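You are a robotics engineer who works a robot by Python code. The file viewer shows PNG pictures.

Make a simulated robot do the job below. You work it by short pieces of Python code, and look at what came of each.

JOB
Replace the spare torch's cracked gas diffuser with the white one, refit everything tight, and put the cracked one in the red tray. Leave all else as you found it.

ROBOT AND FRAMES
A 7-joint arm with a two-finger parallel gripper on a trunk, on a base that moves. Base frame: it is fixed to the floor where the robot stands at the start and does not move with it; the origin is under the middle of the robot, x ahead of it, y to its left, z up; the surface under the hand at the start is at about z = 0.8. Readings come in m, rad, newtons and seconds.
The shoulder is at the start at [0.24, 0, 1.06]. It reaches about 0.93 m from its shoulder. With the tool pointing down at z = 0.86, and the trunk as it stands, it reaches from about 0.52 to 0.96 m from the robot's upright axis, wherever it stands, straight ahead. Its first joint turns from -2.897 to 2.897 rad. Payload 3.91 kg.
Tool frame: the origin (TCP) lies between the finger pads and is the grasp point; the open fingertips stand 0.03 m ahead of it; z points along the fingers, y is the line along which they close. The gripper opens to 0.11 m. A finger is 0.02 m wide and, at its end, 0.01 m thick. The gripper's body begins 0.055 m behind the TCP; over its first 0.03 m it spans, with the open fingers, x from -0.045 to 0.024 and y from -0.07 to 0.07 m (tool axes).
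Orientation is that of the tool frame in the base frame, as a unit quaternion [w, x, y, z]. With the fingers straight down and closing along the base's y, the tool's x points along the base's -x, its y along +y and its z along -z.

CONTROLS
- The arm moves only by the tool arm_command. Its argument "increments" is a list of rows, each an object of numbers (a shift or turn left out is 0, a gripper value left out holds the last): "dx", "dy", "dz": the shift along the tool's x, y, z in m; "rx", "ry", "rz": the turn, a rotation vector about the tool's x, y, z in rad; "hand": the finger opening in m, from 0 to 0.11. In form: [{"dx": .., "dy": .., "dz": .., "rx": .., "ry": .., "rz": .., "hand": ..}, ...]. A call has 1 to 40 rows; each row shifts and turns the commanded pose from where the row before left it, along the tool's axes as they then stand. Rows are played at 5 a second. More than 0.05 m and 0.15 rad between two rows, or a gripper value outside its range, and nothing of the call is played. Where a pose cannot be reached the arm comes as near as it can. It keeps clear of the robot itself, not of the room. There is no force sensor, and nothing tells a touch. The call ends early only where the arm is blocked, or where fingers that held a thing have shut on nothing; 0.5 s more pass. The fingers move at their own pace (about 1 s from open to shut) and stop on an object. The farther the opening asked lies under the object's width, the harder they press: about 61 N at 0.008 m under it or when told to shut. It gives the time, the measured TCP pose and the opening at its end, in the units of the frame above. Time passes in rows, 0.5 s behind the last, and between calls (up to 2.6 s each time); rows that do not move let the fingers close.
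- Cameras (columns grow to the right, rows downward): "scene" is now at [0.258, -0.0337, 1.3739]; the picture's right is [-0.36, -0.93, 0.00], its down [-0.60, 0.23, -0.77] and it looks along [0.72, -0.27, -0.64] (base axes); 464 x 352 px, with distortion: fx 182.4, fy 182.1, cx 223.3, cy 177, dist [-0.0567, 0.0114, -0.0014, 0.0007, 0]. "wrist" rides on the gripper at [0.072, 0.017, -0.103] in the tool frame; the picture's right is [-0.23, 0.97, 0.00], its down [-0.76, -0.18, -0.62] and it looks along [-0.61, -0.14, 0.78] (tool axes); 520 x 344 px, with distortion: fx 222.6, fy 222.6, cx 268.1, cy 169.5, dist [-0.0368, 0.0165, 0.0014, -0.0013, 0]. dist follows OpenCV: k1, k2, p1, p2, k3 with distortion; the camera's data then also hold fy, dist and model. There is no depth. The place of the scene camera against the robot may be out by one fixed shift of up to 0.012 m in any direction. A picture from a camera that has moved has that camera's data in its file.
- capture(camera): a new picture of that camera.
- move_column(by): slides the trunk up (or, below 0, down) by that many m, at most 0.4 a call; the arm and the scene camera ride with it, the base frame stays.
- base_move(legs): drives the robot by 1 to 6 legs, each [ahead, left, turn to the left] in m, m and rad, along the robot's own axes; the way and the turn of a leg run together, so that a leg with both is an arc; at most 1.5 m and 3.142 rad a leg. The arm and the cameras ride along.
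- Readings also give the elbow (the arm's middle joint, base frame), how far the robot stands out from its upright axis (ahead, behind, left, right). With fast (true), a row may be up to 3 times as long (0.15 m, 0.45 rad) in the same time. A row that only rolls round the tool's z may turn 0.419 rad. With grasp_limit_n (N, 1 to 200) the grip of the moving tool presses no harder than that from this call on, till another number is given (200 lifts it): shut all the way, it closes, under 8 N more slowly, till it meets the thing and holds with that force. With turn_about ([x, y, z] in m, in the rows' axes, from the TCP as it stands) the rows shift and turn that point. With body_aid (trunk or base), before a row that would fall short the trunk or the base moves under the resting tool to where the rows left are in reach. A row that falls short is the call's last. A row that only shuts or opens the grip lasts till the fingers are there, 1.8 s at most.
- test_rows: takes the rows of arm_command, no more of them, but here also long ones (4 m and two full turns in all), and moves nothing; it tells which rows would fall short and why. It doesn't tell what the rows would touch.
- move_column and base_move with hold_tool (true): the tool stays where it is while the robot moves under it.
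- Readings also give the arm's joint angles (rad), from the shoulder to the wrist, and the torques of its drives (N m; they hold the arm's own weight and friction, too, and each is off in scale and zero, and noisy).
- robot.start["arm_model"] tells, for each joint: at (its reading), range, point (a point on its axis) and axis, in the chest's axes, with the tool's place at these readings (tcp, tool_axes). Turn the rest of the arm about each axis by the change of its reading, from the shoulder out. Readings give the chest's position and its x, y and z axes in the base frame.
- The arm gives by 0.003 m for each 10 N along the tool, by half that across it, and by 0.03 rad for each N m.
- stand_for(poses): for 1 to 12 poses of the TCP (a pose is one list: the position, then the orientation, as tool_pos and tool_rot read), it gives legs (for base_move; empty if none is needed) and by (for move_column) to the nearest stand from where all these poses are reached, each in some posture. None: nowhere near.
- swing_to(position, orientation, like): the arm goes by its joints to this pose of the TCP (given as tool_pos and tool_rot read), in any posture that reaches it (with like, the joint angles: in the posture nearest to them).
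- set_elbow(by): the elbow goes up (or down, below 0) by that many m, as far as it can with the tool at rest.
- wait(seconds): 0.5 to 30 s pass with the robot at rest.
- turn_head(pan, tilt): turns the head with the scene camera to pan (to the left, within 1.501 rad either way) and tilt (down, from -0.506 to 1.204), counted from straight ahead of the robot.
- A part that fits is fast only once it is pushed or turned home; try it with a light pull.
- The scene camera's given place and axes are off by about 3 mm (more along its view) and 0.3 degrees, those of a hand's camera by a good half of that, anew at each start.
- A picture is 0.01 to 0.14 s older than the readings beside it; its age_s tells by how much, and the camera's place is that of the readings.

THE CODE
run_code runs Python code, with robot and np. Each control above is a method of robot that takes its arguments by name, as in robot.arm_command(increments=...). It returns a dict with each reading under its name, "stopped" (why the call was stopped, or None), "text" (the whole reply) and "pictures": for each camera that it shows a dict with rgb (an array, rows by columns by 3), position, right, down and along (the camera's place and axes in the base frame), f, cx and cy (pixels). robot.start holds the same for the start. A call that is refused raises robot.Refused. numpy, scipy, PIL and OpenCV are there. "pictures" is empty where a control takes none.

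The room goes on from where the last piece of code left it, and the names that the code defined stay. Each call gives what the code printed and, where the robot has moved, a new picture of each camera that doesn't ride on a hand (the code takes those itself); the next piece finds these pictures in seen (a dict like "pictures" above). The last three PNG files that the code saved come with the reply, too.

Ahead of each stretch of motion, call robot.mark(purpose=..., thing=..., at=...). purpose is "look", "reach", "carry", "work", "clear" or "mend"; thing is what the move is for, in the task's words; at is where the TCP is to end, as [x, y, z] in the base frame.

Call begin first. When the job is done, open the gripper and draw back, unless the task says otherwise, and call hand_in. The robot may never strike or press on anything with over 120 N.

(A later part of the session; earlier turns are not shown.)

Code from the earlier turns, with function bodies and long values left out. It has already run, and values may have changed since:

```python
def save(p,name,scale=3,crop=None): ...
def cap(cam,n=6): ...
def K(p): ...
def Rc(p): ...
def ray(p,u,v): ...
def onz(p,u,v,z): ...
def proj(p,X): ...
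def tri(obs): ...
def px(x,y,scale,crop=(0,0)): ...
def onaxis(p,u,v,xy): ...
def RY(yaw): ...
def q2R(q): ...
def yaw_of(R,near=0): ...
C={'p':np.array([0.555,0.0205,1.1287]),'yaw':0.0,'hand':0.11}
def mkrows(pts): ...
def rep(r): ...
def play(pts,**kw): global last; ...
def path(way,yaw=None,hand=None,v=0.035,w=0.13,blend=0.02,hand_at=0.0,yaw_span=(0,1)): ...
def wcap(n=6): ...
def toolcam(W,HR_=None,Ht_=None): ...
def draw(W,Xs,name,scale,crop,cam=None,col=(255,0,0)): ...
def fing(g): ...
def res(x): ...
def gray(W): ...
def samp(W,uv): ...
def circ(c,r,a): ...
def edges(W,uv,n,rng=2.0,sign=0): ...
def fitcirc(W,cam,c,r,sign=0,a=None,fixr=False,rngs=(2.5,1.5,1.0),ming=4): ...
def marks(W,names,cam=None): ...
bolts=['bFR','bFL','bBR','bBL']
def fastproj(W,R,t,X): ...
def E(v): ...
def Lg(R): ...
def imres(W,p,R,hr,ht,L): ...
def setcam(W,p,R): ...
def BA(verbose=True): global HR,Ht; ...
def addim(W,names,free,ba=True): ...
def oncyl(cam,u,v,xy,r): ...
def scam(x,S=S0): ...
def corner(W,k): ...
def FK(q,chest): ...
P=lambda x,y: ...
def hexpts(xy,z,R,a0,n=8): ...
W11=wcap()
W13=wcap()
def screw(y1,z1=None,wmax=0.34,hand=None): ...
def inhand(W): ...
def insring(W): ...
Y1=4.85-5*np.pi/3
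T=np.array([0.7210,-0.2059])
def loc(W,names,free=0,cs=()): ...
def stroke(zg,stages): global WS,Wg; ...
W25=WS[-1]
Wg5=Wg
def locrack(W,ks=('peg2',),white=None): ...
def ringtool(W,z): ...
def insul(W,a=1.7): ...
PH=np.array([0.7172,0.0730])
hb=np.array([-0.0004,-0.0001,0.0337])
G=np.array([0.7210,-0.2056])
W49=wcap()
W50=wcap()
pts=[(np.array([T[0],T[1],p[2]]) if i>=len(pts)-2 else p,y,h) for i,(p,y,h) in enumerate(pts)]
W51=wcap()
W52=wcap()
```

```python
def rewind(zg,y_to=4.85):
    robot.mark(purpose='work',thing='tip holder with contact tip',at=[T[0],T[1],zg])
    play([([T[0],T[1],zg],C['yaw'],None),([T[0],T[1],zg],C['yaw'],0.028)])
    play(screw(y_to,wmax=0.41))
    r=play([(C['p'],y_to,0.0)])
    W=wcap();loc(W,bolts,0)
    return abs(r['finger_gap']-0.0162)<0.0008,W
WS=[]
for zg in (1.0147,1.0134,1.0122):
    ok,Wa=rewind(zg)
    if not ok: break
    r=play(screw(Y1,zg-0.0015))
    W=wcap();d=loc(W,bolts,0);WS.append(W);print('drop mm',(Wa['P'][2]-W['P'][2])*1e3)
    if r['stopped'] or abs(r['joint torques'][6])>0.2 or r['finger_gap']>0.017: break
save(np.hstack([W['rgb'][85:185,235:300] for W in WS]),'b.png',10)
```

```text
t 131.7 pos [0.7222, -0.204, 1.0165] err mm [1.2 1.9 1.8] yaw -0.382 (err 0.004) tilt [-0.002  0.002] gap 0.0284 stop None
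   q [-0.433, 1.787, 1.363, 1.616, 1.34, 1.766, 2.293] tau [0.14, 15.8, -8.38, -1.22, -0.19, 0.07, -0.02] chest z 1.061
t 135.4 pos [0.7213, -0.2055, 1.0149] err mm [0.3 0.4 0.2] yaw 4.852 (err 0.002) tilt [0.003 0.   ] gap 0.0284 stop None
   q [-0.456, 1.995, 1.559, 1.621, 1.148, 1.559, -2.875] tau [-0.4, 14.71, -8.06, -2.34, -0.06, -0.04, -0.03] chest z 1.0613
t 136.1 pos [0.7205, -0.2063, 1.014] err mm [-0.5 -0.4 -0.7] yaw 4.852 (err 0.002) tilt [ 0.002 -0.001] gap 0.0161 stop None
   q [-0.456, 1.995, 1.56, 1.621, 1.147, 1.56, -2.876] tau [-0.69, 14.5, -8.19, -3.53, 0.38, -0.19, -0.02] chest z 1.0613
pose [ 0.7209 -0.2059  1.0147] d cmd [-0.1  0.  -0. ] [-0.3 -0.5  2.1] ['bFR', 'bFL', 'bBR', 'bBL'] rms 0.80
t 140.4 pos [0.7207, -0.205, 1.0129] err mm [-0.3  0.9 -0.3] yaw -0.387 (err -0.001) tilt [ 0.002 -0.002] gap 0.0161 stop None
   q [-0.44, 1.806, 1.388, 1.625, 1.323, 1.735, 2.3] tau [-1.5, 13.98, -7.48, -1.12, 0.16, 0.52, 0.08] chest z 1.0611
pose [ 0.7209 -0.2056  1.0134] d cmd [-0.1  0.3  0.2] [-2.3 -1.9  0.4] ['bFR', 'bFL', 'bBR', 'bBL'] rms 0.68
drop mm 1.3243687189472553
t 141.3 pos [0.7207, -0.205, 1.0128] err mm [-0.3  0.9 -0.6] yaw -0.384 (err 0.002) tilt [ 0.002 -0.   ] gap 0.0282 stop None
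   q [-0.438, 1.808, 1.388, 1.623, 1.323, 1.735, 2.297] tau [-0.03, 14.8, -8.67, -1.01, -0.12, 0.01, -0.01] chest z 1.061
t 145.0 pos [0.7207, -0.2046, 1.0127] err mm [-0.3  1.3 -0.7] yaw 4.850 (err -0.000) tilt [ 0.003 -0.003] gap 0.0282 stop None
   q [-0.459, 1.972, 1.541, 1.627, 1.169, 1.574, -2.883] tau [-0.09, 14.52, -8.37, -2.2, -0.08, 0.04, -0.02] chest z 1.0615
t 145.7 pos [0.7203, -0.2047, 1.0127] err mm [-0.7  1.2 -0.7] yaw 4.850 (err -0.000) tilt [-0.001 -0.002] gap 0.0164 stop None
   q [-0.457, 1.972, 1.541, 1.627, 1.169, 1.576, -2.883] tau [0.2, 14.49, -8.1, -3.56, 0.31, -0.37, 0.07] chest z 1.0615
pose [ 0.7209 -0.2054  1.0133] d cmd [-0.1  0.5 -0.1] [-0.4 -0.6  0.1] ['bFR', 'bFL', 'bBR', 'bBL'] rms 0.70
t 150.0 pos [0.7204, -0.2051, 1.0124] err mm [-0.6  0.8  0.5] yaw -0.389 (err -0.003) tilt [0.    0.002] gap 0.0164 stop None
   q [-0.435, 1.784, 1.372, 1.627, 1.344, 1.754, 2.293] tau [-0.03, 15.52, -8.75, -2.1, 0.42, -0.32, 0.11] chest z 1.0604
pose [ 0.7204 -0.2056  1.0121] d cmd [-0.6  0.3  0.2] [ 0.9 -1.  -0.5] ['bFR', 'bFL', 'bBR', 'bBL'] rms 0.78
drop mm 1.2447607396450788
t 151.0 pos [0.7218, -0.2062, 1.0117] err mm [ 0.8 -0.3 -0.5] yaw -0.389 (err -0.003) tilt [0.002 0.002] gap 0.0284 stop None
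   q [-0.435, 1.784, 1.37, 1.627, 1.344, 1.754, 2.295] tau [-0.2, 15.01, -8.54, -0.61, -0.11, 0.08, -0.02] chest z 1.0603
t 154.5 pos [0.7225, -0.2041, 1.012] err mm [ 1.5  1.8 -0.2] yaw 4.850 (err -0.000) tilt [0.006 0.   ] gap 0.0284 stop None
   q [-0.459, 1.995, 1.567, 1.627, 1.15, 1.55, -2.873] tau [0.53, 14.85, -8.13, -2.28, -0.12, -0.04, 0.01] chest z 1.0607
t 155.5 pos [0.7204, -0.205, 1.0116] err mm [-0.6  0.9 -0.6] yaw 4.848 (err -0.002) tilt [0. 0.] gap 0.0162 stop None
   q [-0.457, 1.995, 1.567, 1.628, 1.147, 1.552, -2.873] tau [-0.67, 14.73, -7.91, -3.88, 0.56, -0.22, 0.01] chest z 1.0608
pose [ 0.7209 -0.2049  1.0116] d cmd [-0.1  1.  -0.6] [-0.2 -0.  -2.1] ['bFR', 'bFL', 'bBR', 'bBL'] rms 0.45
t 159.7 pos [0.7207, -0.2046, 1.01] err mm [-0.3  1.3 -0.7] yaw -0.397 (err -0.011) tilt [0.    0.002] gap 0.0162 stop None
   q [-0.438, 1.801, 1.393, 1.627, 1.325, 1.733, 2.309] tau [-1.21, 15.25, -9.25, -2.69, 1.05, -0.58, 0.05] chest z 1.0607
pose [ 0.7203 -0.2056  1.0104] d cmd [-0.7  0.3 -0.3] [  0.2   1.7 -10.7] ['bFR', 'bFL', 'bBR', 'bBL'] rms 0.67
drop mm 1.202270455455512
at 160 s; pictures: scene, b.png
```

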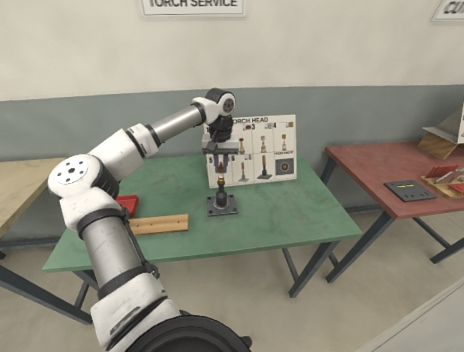

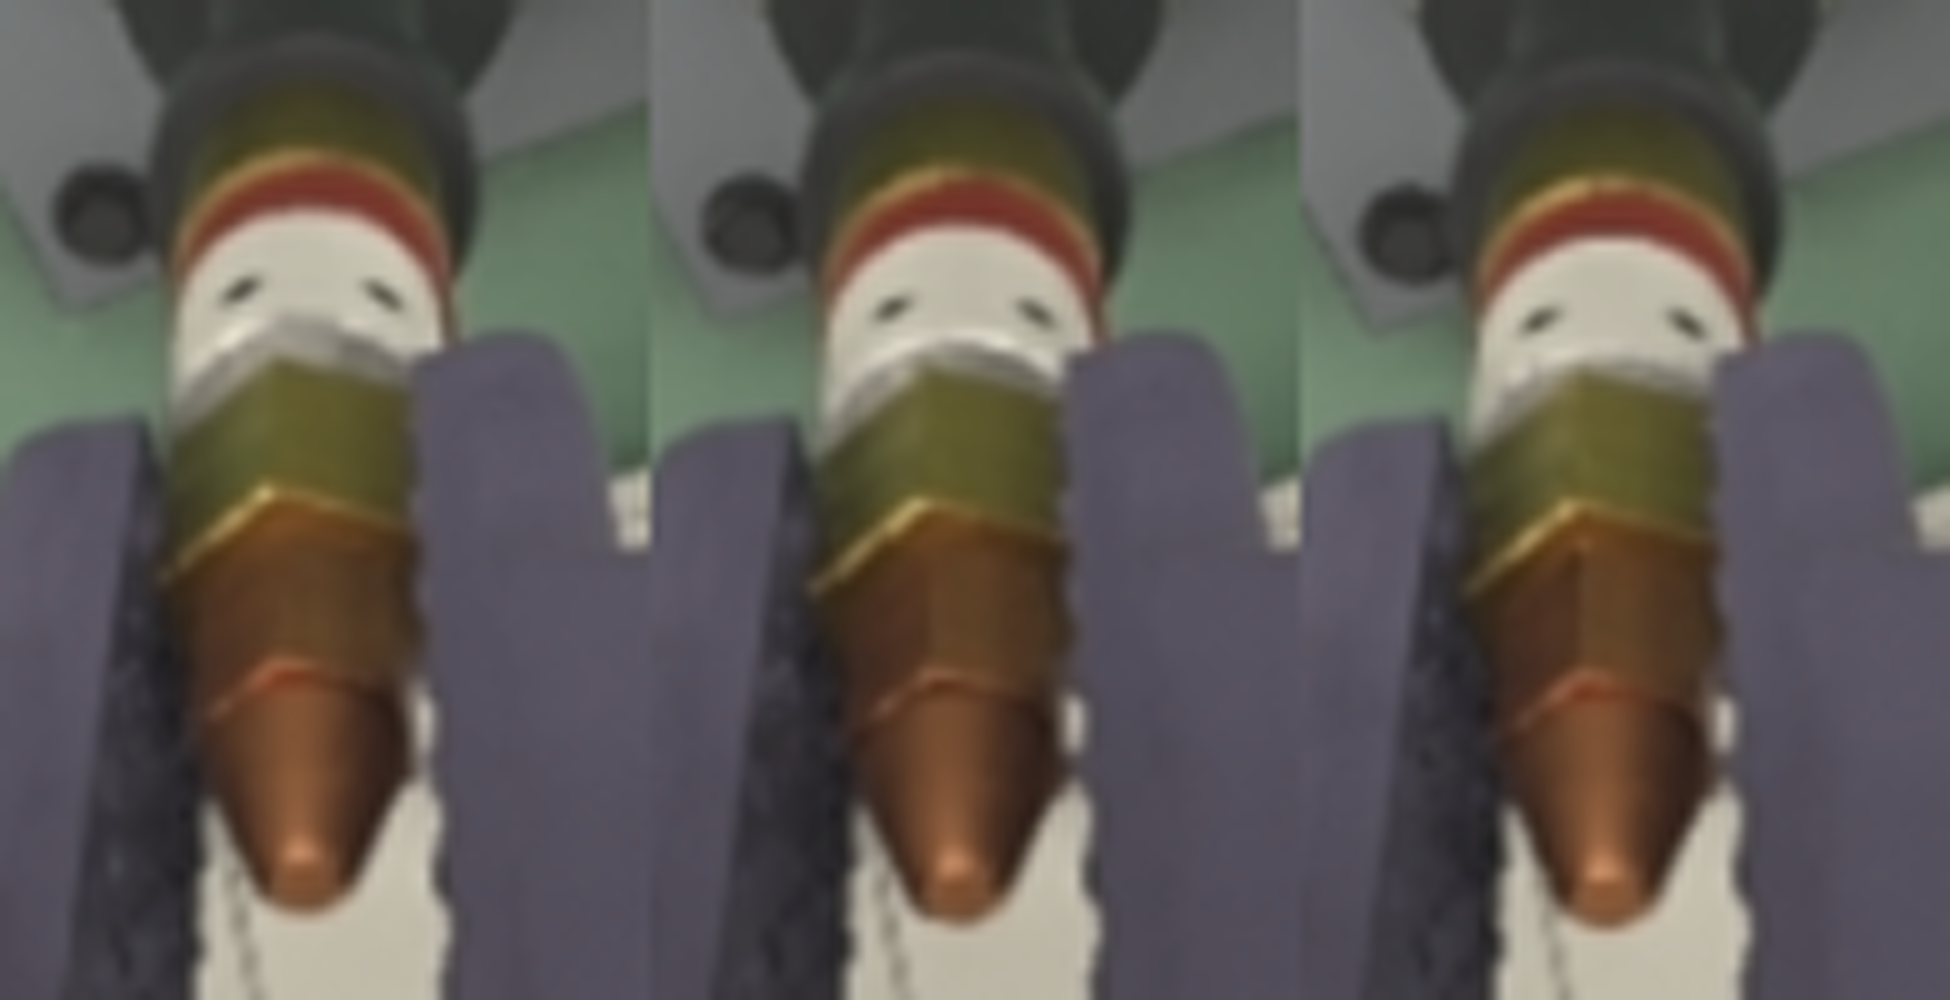

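```python
zg=1.011
robot.mark(purpose='work',thing='tip holder with contact tip',at=[T[0],T[1],zg])
play([([T[0],T[1],zg],C['yaw'],0.028)])
play(screw(4.85,wmax=0.41))
r=play([(C['p'],4.85,0.0)],grasp_limit_n=35)
Wa=wcap();loc(Wa,bolts,0)
def tight(r): return r['stopped'] or r['joint torques'][6]>0.19 or r['finger_gap']>g0+0.0005
g0=r['finger_gap']
if abs(g0-0.0164)<0.001:
    r=play(screw(1.9,zg-0.0009))
    while not tight(r) and C['yaw']>-0.6:
        r=play([(C['p'],C['yaw']-0.11,None),(C['p'],C['yaw']-0.22,None)])
    W53=wcap();loc(W53,bolts,0)
    save(np.hstack([W['rgb'][85:185,235:300] for W in (Wa,W53,W13)]),'b.png',10)
```

```text
t 160.7 pos [0.7231, -0.2054, 1.0114] err mm [2.1 0.5 0.4] yaw -0.392 (err -0.006) tilt [-0.002 -0.002] gap 0.0284 stop None
   q [-0.436, 1.801, 1.393, 1.62, 1.326, 1.733, 2.307] tau [-0.32, 15.48, -8.69, -0.61, -0.15, 0.07, -0.02] chest z 1.0606
t 164.4 pos [0.7209, -0.2045, 1.0109] err mm [-0.1  1.4 -0.1] yaw 4.850 (err -0.000) tilt [ 0.006 -0.002] gap 0.0284 stop None
   q [-0.457, 1.972, 1.546, 1.63, 1.171, 1.567, -2.882] tau [-0.42, 14.42, -8.16, -2.12, -0.02, -0.03, 0.08] chest z 1.0603
t 166.1 pos [0.7205, -0.2045, 1.0108] err mm [-0.5  1.4 -0.2] yaw 4.850 (err -0.000) tilt [ 0.003 -0.003] gap 0.0166 stop None
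   q [-0.457, 1.972, 1.546, 1.63, 1.169, 1.567, -2.882] tau [0.0, 14.84, -8.28, -2.55, -0.06, 0.01, 0.07] chest z 1.0603
pose [ 0.721  -0.2058  1.0106] d cmd [-0.   0.1 -0.4] [-1.8 -1.2 -3.1] ['bFR', 'bFL', 'bBR', 'bBL'] rms 0.68
t 169.0 pos [0.7215, -0.2048, 1.0092] err mm [ 0.5  1.1 -0.9] yaw 1.896 (err -0.004) tilt [0.001 0.004] gap 0.0166 stop None
   q [-0.433, 1.78, 1.375, 1.627, 1.346, 1.754, 0.012] tau [0.07, 15.17, -9.09, -1.78, 0.42, -0.43, 0.05] chest z 1.0603
t 169.8 pos [0.7216, -0.2048, 1.0091] err mm [ 0.6  1.1 -1. ] yaw 1.670 (err -0.010) tilt [-0.     0.003] gap 0.0166 stop None
   q [-0.433, 1.77, 1.363, 1.628, 1.358, 1.766, 0.234] tau [-1.09, 15.99, -9.63, -2.13, 0.69, 0.02, 0.06] chest z 1.0602
t 171.1 pos [0.7216, -0.2048, 1.0091] err mm [ 0.6  1.1 -1. ] yaw 1.455 (err -0.005) tilt [-0.003  0.003] gap 0.0166 stop None
   q [-0.44, 1.81, 1.398, 1.628, 1.319, 1.728, 0.459] tau [-0.38, 17.2, -10.7, -1.55, 0.02, -0.16, 0.01] chest z 1.0592
t 171.9 pos [0.7217, -0.2049, 1.009] err mm [ 0.7  1.  -1.1] yaw 1.233 (err -0.007) tilt [-0.001  0.004] gap 0.0166 stop None
   q [-0.436, 1.796, 1.386, 1.627, 1.333, 1.742, 0.675] tau [-0.29, 16.28, -10.21, -2.09, 0.58, -0.48, 0.1] chest z 1.0593
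t 172.6 pos [0.7217, -0.2049, 1.009] err mm [ 0.7  1.  -1.1] yaw 1.011 (err -0.009) tilt [-0.     0.004] gap 0.0166 stop None
   q [-0.433, 1.784, 1.374, 1.627, 1.346, 1.754, 0.894] tau [0.29, 16.09, -10.14, -2.0, 0.55, -0.45, 0.05] chest z 1.0593
t 173.3 pos [0.7218, -0.205, 1.0089] err mm [ 0.8  0.9 -1.2] yaw 0.801 (err 0.001) tilt [0.002 0.005] gap 0.0166 stop None
   q [-0.436, 1.792, 1.386, 1.628, 1.337, 1.742, 1.108] tau [1.49, 17.34, -10.94, -1.97, 0.22, -0.79, 0.08] chest z 1.0625
t 174.0 pos [0.7219, -0.2049, 1.0089] err mm [ 0.9  1.  -1.2] yaw 0.580 (err 0.000) tilt [-0.001  0.002] gap 0.0166 stop None
   q [-0.435, 1.78, 1.372, 1.628, 1.347, 1.754, 1.326] tau [1.51, 16.55, -10.84, -1.43, -0.23, -0.44, 0.18] chest z 1.0623
t 174.7 pos [0.7218, -0.2051, 1.0089] err mm [ 0.8  0.8 -1.2] yaw 0.366 (err 0.006) tilt [-0.001  0.004] gap 0.0166 stop None
   q [-0.435, 1.792, 1.382, 1.627, 1.337, 1.745, 1.541] tau [1.38, 17.32, -10.93, -1.0, -0.2, -0.51, 0.4] chest z 1.0599
pose [ 0.7207 -0.2059  1.0095] d cmd [-0.3 -0.  -0.6] [ 2.4 -0.4  6.6] ['bFR', 'bFL', 'bBR', 'bBL'] rms 0.74
at 175 s; pictures: scene, b.png
```

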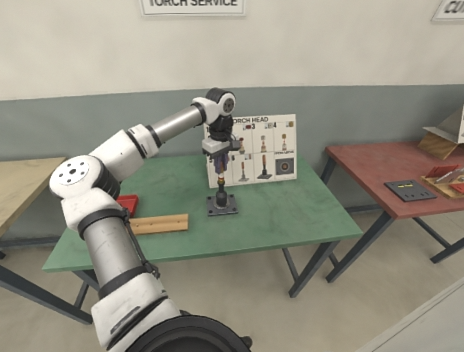

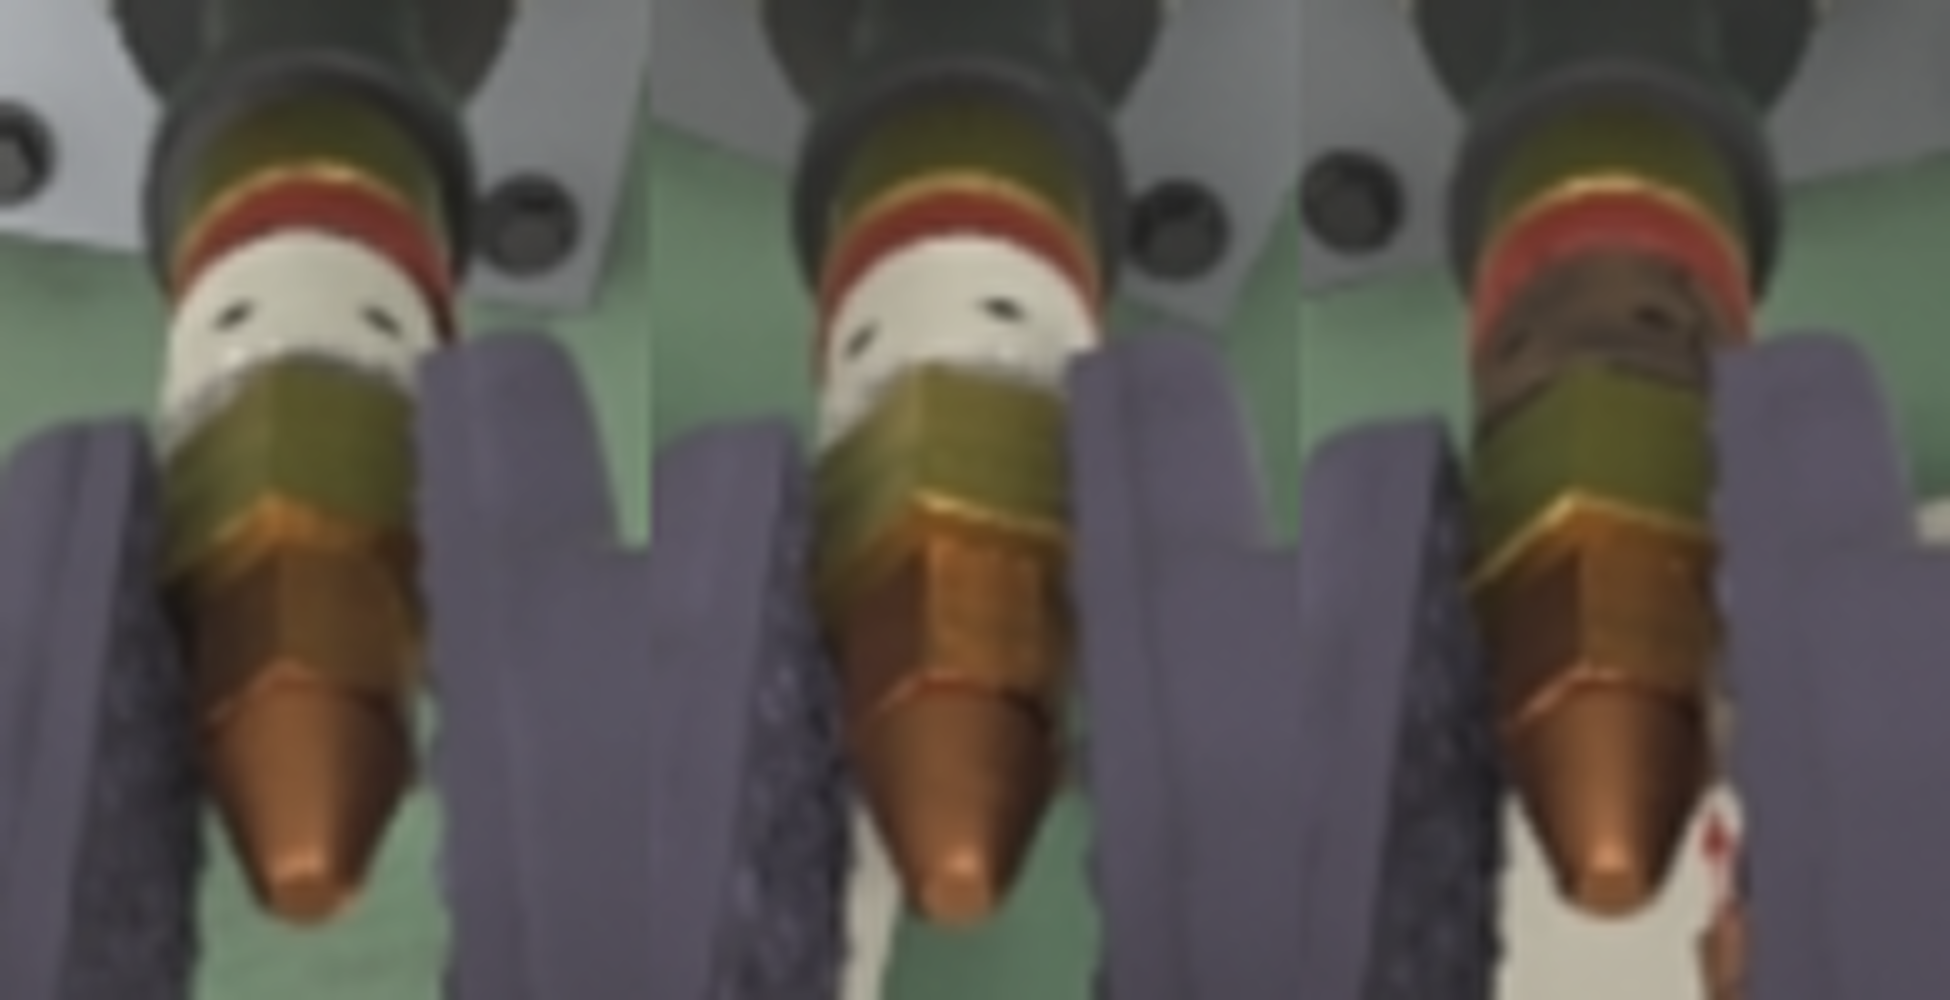

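```python
p=np.array([T[0],T[1],1.0093])
r=play([(p,C['yaw']-0.06,None),(p,C['yaw']-0.12,None)])
W54=wcap();loc(W54,bolts,0)
save(np.hstack([W['rgb'][100:185,240:295] for W in (Wa,W53,W54)]),'b.png',12)
```

```text
t 175.3 pos [0.7216, -0.2052, 1.0089] err mm [ 0.6  0.7 -0.4] yaw 0.255 (err 0.015) tilt [-0.001  0.008] gap 0.017 stop None
   q [-0.433, 1.785, 1.377, 1.627, 1.342, 1.752, 1.651] tau [1.39, 15.97, -10.22, -0.68, -0.05, -0.52, 0.47] chest z 1.06
pose [ 0.7208 -0.206   1.0093] d cmd [-0.2 -0.1  0. ] [ 4.4  0.7 15.9] ['bFR', 'bFL', 'bBR', 'bBL'] rms 0.70
at 175 s; pictures: scene, b.png
```

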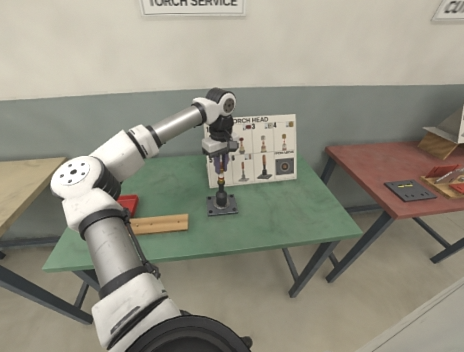

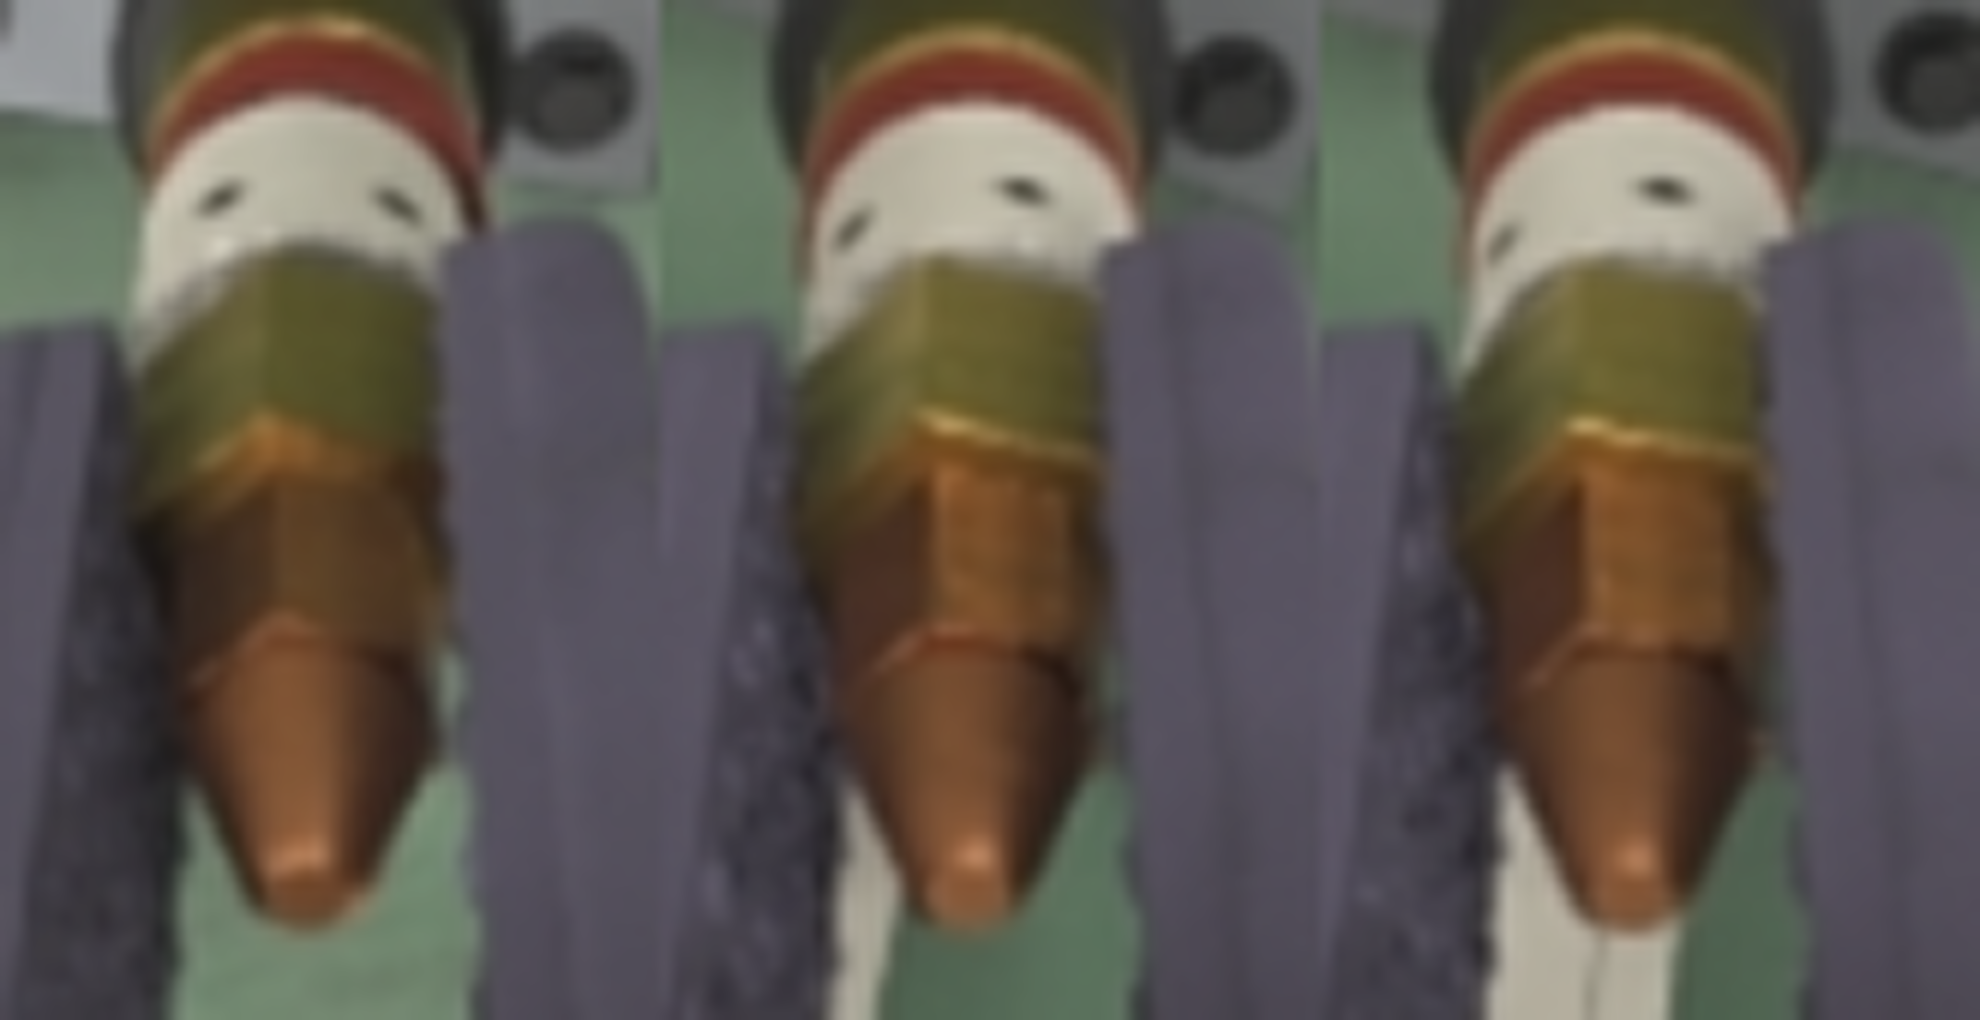

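```python
r=play([(p,C['yaw'],0.0),(p,C['yaw']-0.05,0.0)],grasp_limit_n=200)
W55=wcap();loc(W55,bolts,0)
save(np.hstack([W['rgb'][100:185,240:295] for W in (W53,W54,W55)]),'b.png',12)
```

```text
t 176.2 pos [0.7216, -0.2051, 1.009] err mm [ 0.6  0.8 -0.3] yaw 0.206 (err 0.016) tilt [-0.004  0.002] gap 0.0171 stop None
   q [-0.433, 1.782, 1.372, 1.627, 1.344, 1.754, 1.7] tau [1.54, 15.95, -10.34, -0.1, -0.13, -0.67, 0.51] chest z 1.06
pose [ 0.7208 -0.2059  1.0095] d cmd [-0.2  0.   0.2] [ 0.9  3.6 16. ] ['bFR', 'bFL', 'bBR', 'bBL'] rms 0.51
at 176 s; pictures: scene, b.png
```

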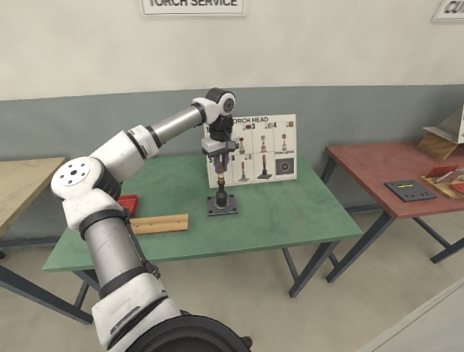

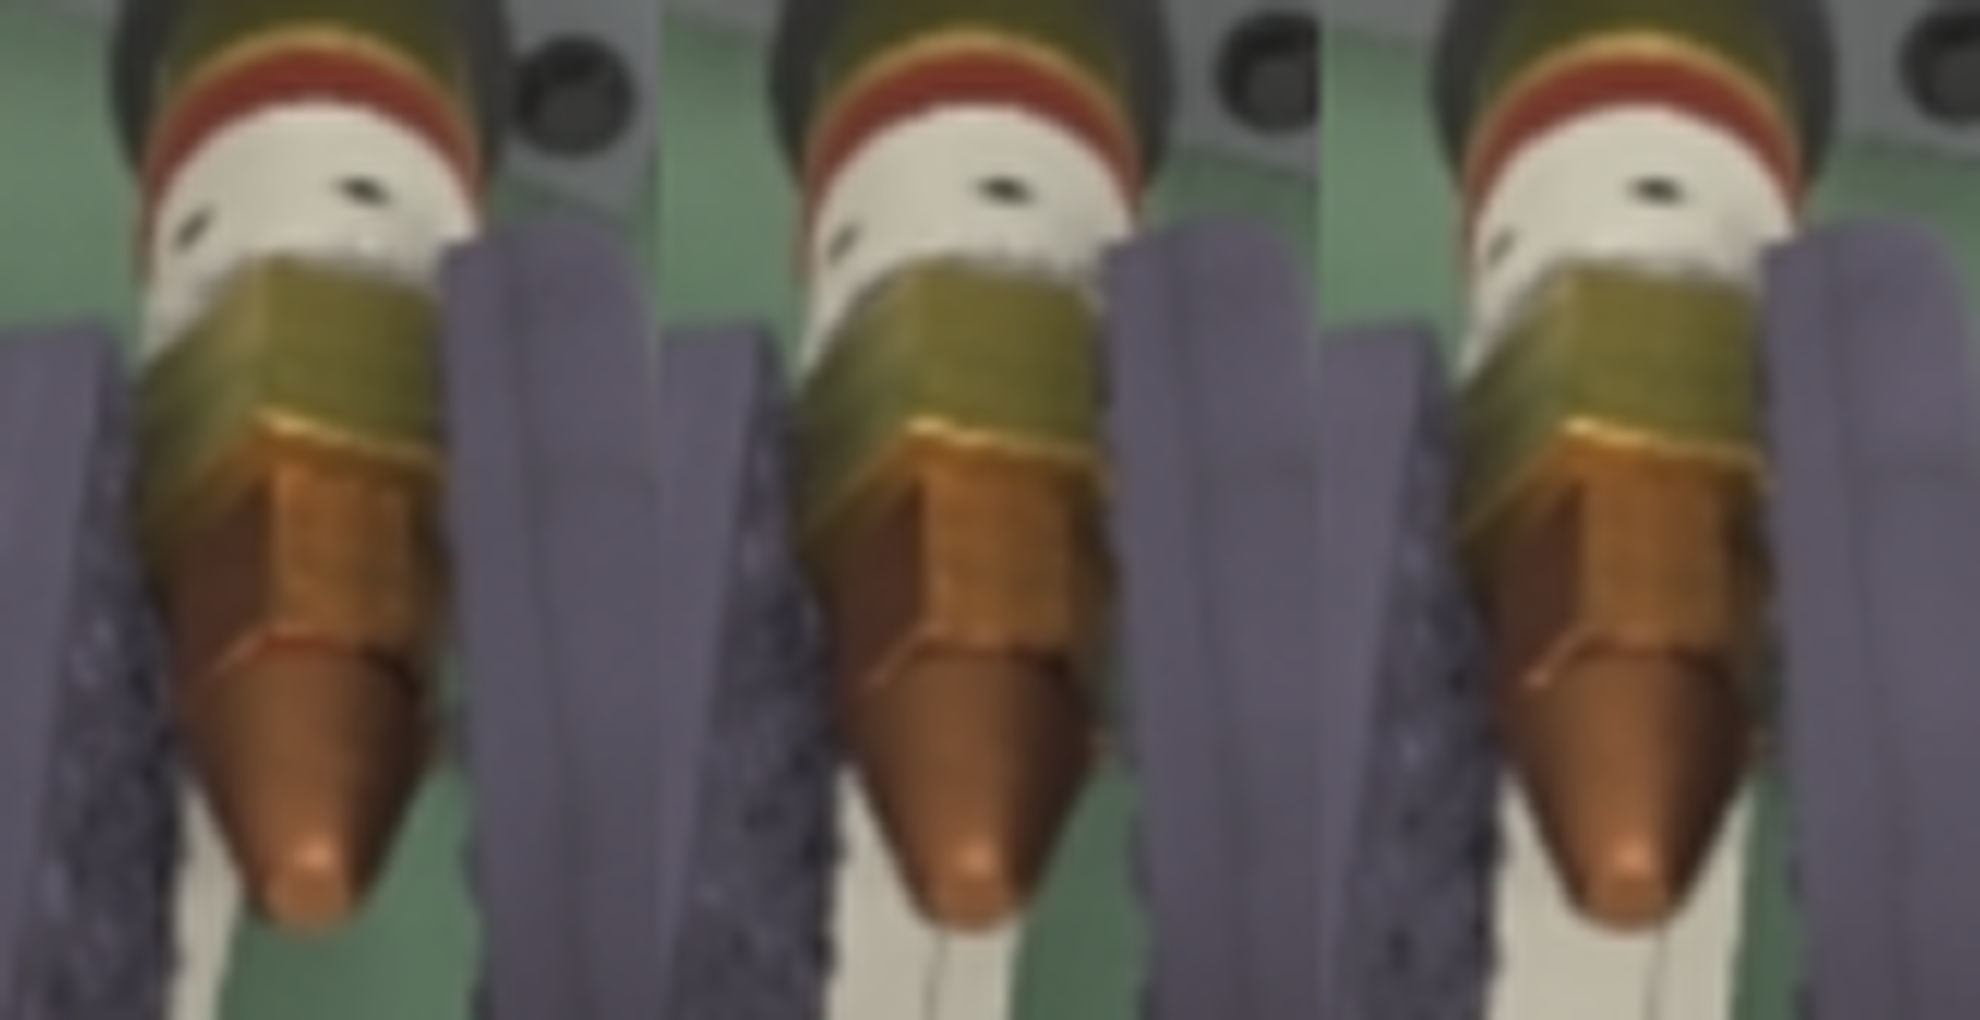

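```python
robot.mark(purpose='clear',thing='tip holder with contact tip',at=[T[0],T[1],1.0093])
r=play([(p,C['yaw'],0.028)])
robot.mark(purpose='reach',thing='contact tip of the spare torch',at=[T[0],T[1],1.0255])
r=play(path([[T[0],T[1],1.0255]],yaw=0.31,v=0.008))
W56=wcap();loc(W56,bolts,0)
save(np.hstack([W['rgb'][85:170,240:295] for W in (W11,W56)]),'b.png',14)
print(W11['P'])
```

```text
t 177.6 pos [0.7215, -0.2053, 1.0089] err mm [ 0.5  0.6 -0.4] yaw 0.186 (err -0.004) tilt [-0.004  0.004] gap 0.0278 stop None
   q [-0.433, 1.78, 1.372, 1.627, 1.346, 1.756, 1.719] tau [-0.46, 14.9, -8.38, -0.42, -0.1, -0.02, 0.07] chest z 1.06
t 178.5 pos [0.721, -0.2045, 1.0256] err mm [0.  1.4 0.1] yaw 0.307 (err -0.003) tilt [-0.     0.002] gap 0.0278 stop None
   q [-0.431, 1.808, 1.36, 1.606, 1.319, 1.77, 1.609] tau [0.28, 15.32, -8.53, -1.15, -0.13, 0.07, -0.03] chest z 1.06
pose [ 0.7206 -0.2048  1.0256] d cmd [-0.4  1.1  0.1] [-0.6  1.3 -3. ] ['bFR', 'bFL', 'bBR', 'bBL'] rms 0.45
[ 0.7205 -0.2056  1.026 ]
at 179 s; pictures: scene, b.png
```

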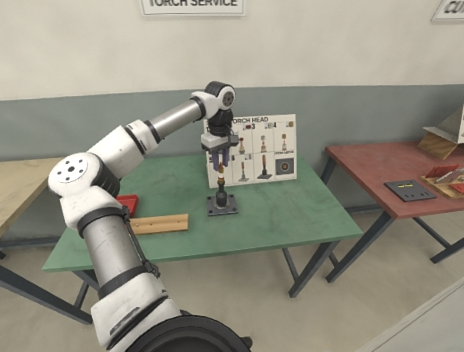

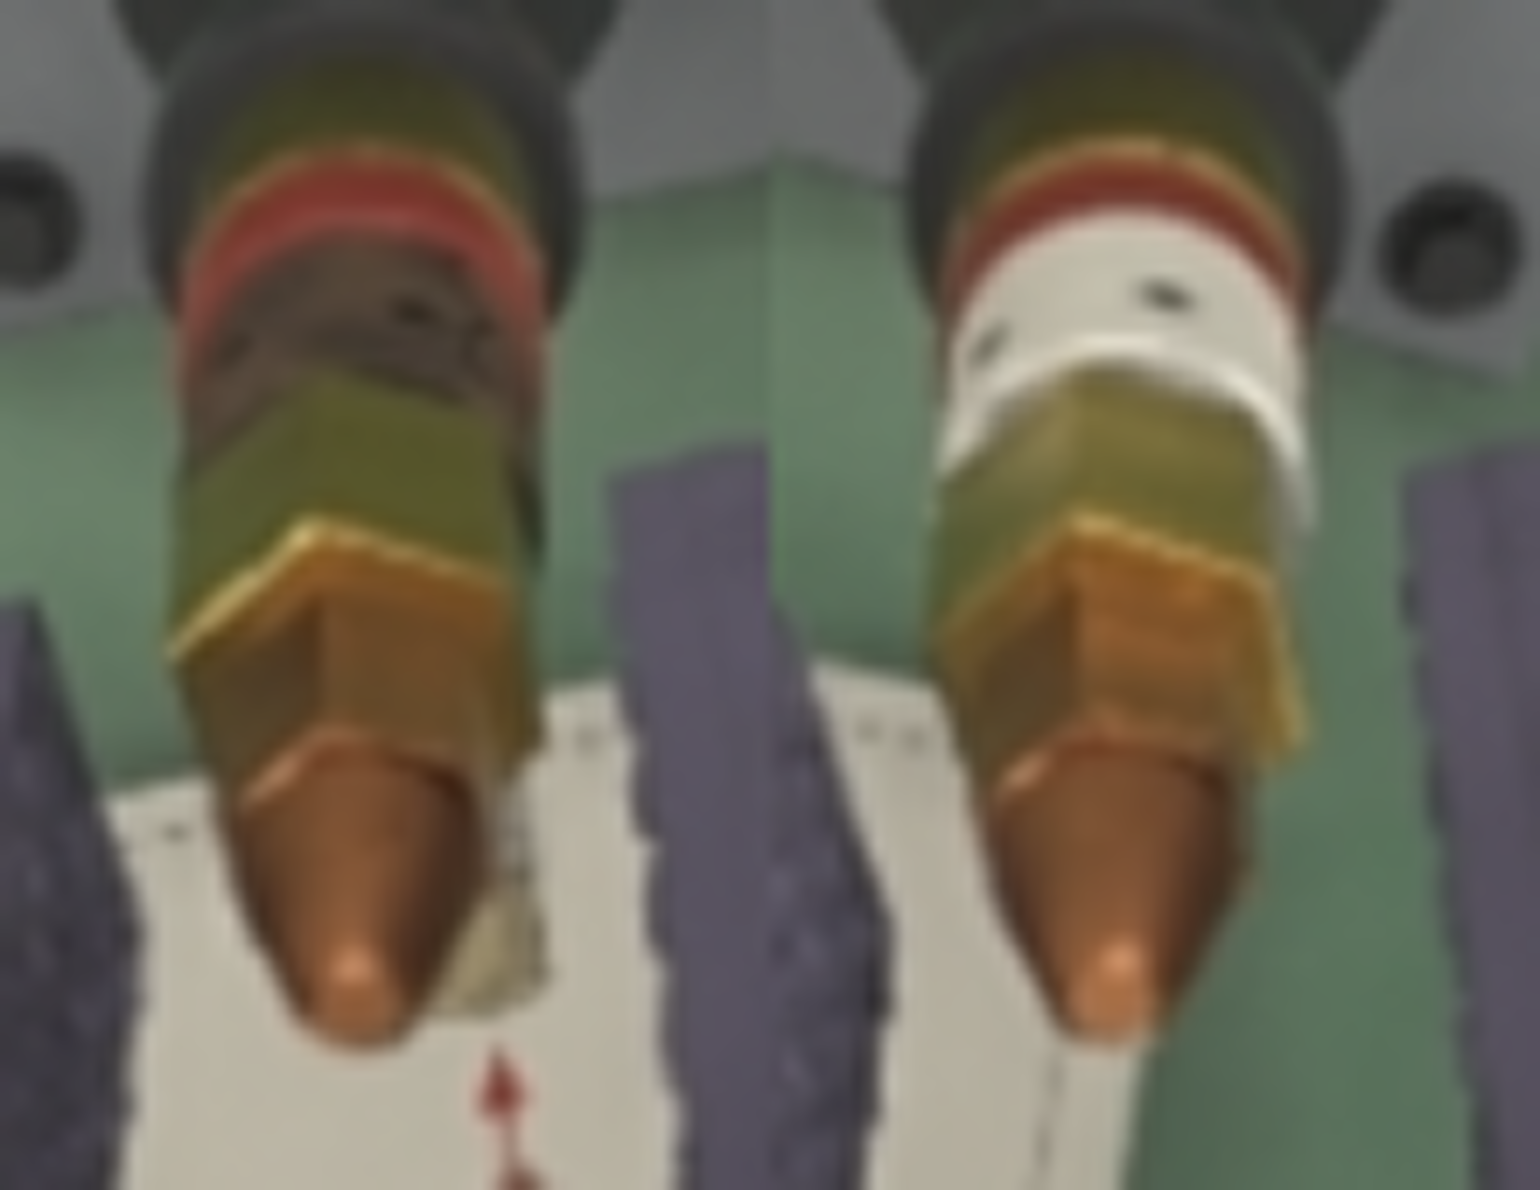

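```python
p=np.array([T[0],T[1],1.0255])
r=play([(p,0.31,0.0)],grasp_limit_n=35);g0=r['finger_gap']
if 0.009<g0<0.0125:
    robot.mark(purpose='work',thing='contact tip of the spare torch',at=list(p))
    r=play([(p,0.25,None),(p,0.19,None)])
W57=wcap();loc(W57,bolts,0)
save(np.hstack([W['rgb'][85:170,240:295] for W in (W56,W57)]),'b.png',14)
```

```text
t 180.6 pos [0.7224, -0.2052, 1.0252] err mm [ 1.4  0.7 -0.3] yaw 0.305 (err -0.005) tilt [-0.002 -0.002] gap 0.0113 stop None
   q [-0.431, 1.808, 1.358, 1.607, 1.319, 1.766, 1.607] tau [-1.24, 15.32, -8.13, -0.02, -0.62, 0.68, -0.03] chest z 1.06
t 181.4 pos [0.7226, -0.2052, 1.0252] err mm [ 1.6  0.7 -0.3] yaw 0.196 (err 0.006) tilt [-0.002 -0.002] gap 0.0111 stop None
   q [-0.431, 1.799, 1.351, 1.609, 1.328, 1.772, 1.716] tau [-0.66, 14.8, -8.37, -0.26, -0.28, 0.67, 0.34] chest z 1.06
pose [ 0.7214 -0.2057  1.0253] d cmd [ 0.4  0.2 -0.2] [-4.4 -0.   7.2] ['bFR', 'bFL', 'bBR', 'bBL'] rms 0.89
at 181 s; pictures: scene, b.png
```

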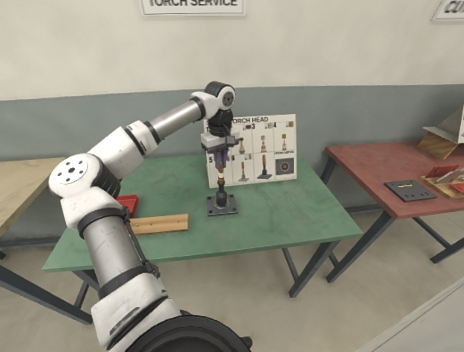

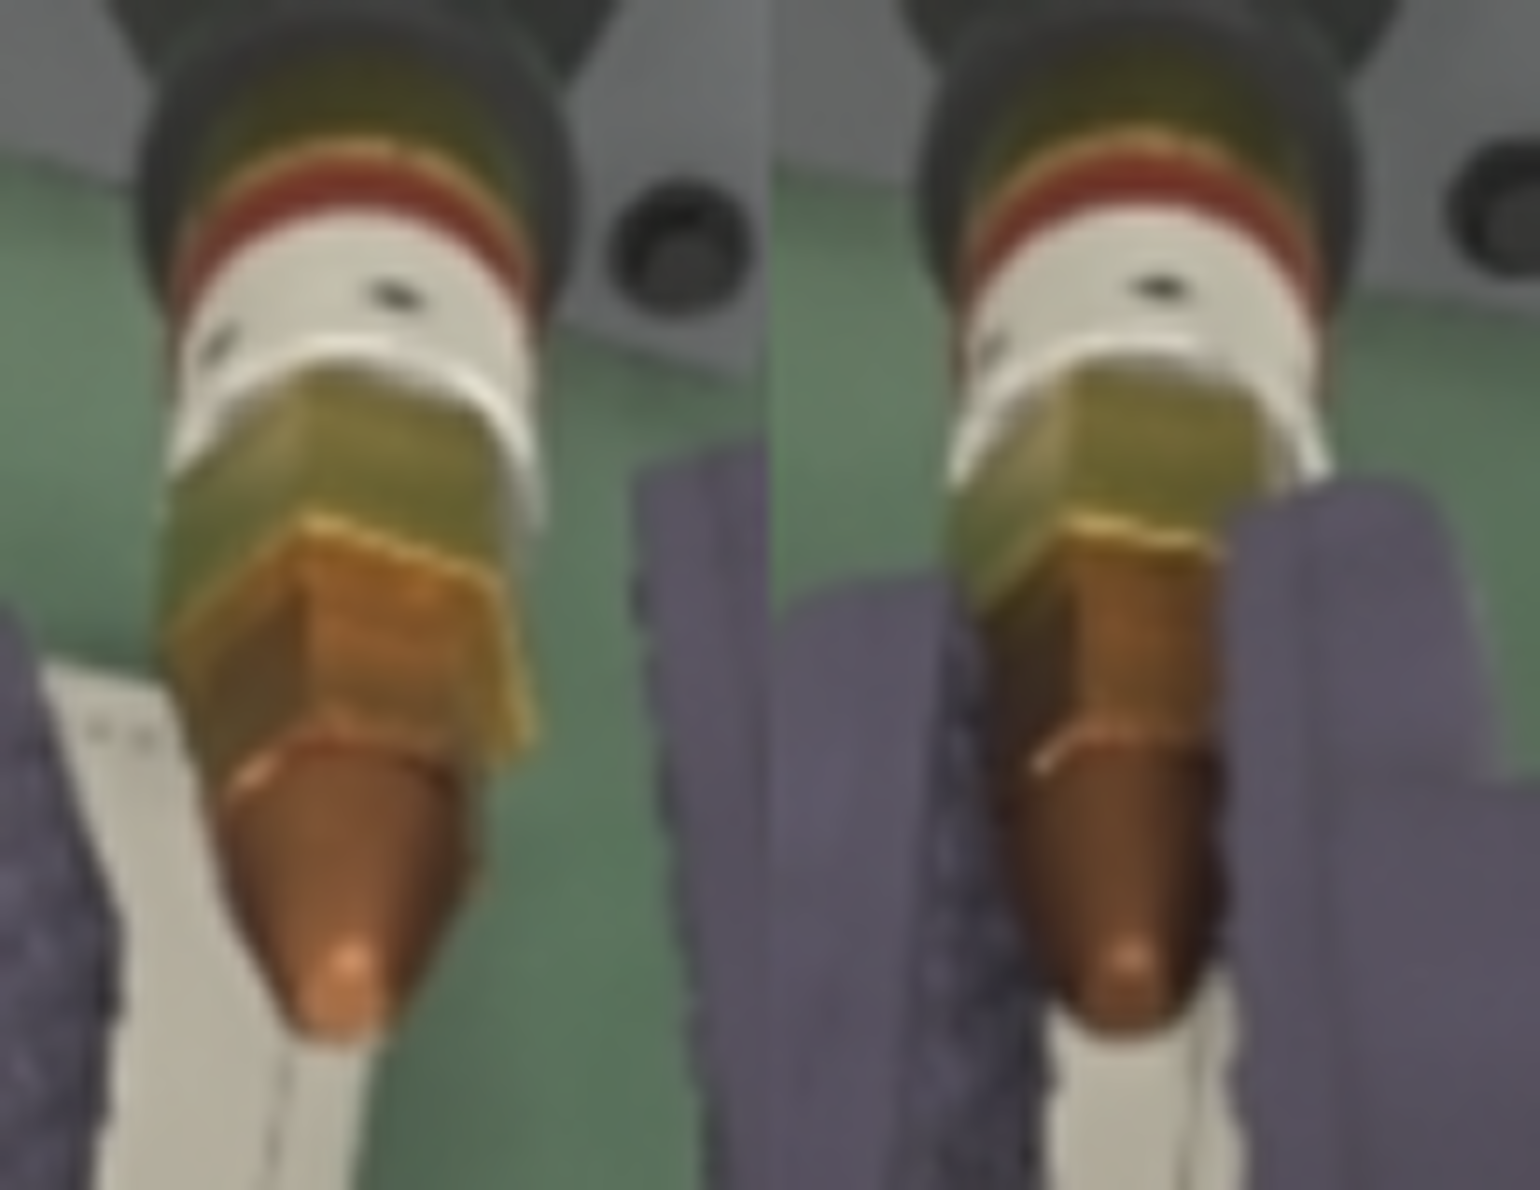

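```python
robot.mark(purpose='clear',thing='contact tip of the spare torch',at=list(p))
r=play([(p,C['yaw'],0.046)])
W58=wcap();loc(W58,bolts,0)
PN=np.array([0.7409,0.169])
pts=path([[T[0],T[1],1.085],[T[0]+0.004,T[1]+0.11,1.085],[PN[0],PN[1],0.995],[PN[0],PN[1],0.942]],yaw=0,blend=0.025,v=0.035,yaw_span=(0.1,0.9))
robot.mark(purpose='reach',thing='nozzle of the spare torch',at=[PN[0],PN[1],0.8845])
r=play(pts)
W59=wcap();loc(W59,['hole'],0,['cFL','cFR','cBR']);print(fitcirc(W59,W59['cam'],[PN[0],PN[1],0.9025],0.009,1))
save(W59,'a.png',3);save(np.hstack([W['rgb'][85:170,240:295] for W in (W56,W58)]),'b.png',12)
```

```text
t 182.3 pos [0.722, -0.2047, 1.025] err mm [ 1.   1.2 -0.5] yaw 0.188 (err -0.002) tilt [ 0.    -0.004] gap 0.0462 stop None
   q [-0.433, 1.799, 1.351, 1.611, 1.328, 1.772, 1.724] tau [0.25, 15.05, -8.3, -1.18, -0.12, 0.01, 0.1] chest z 1.06
pose [ 0.7207 -0.2051  1.025 ] d cmd [-0.3  0.8 -0.5] [-4.8 -0.7 -2.1] ['bFR', 'bFL', 'bBR', 'bBL'] rms 0.64
t 186.6 pos [0.7426, 0.1688, 0.9414] err mm [ 1.7 -0.2 -0.6] yaw -0.004 (err -0.004) tilt [0.    0.004] gap 0.0462 stop None
   q [-1.159, 1.669, 1.44, 1.665, 1.464, 1.695, 2.625] tau [-0.16, 15.5, -8.63, -0.15, -0.11, 0.09, 0.08] chest z 1.06
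pose [0.7417 0.1678 0.9418] d cmd [ 0.8 -1.2 -0.2] [ 3.5  1.3 -3.9] ['hole', 'cFL', 'cFR', 'cBR'] rms 0.68
(array([0.7413, 0.169 , 0.9025]), np.float64(0.008791995322457068), 0.050533962303450766, 48)
at 187 s; pictures: scene, a.png, b.png
```

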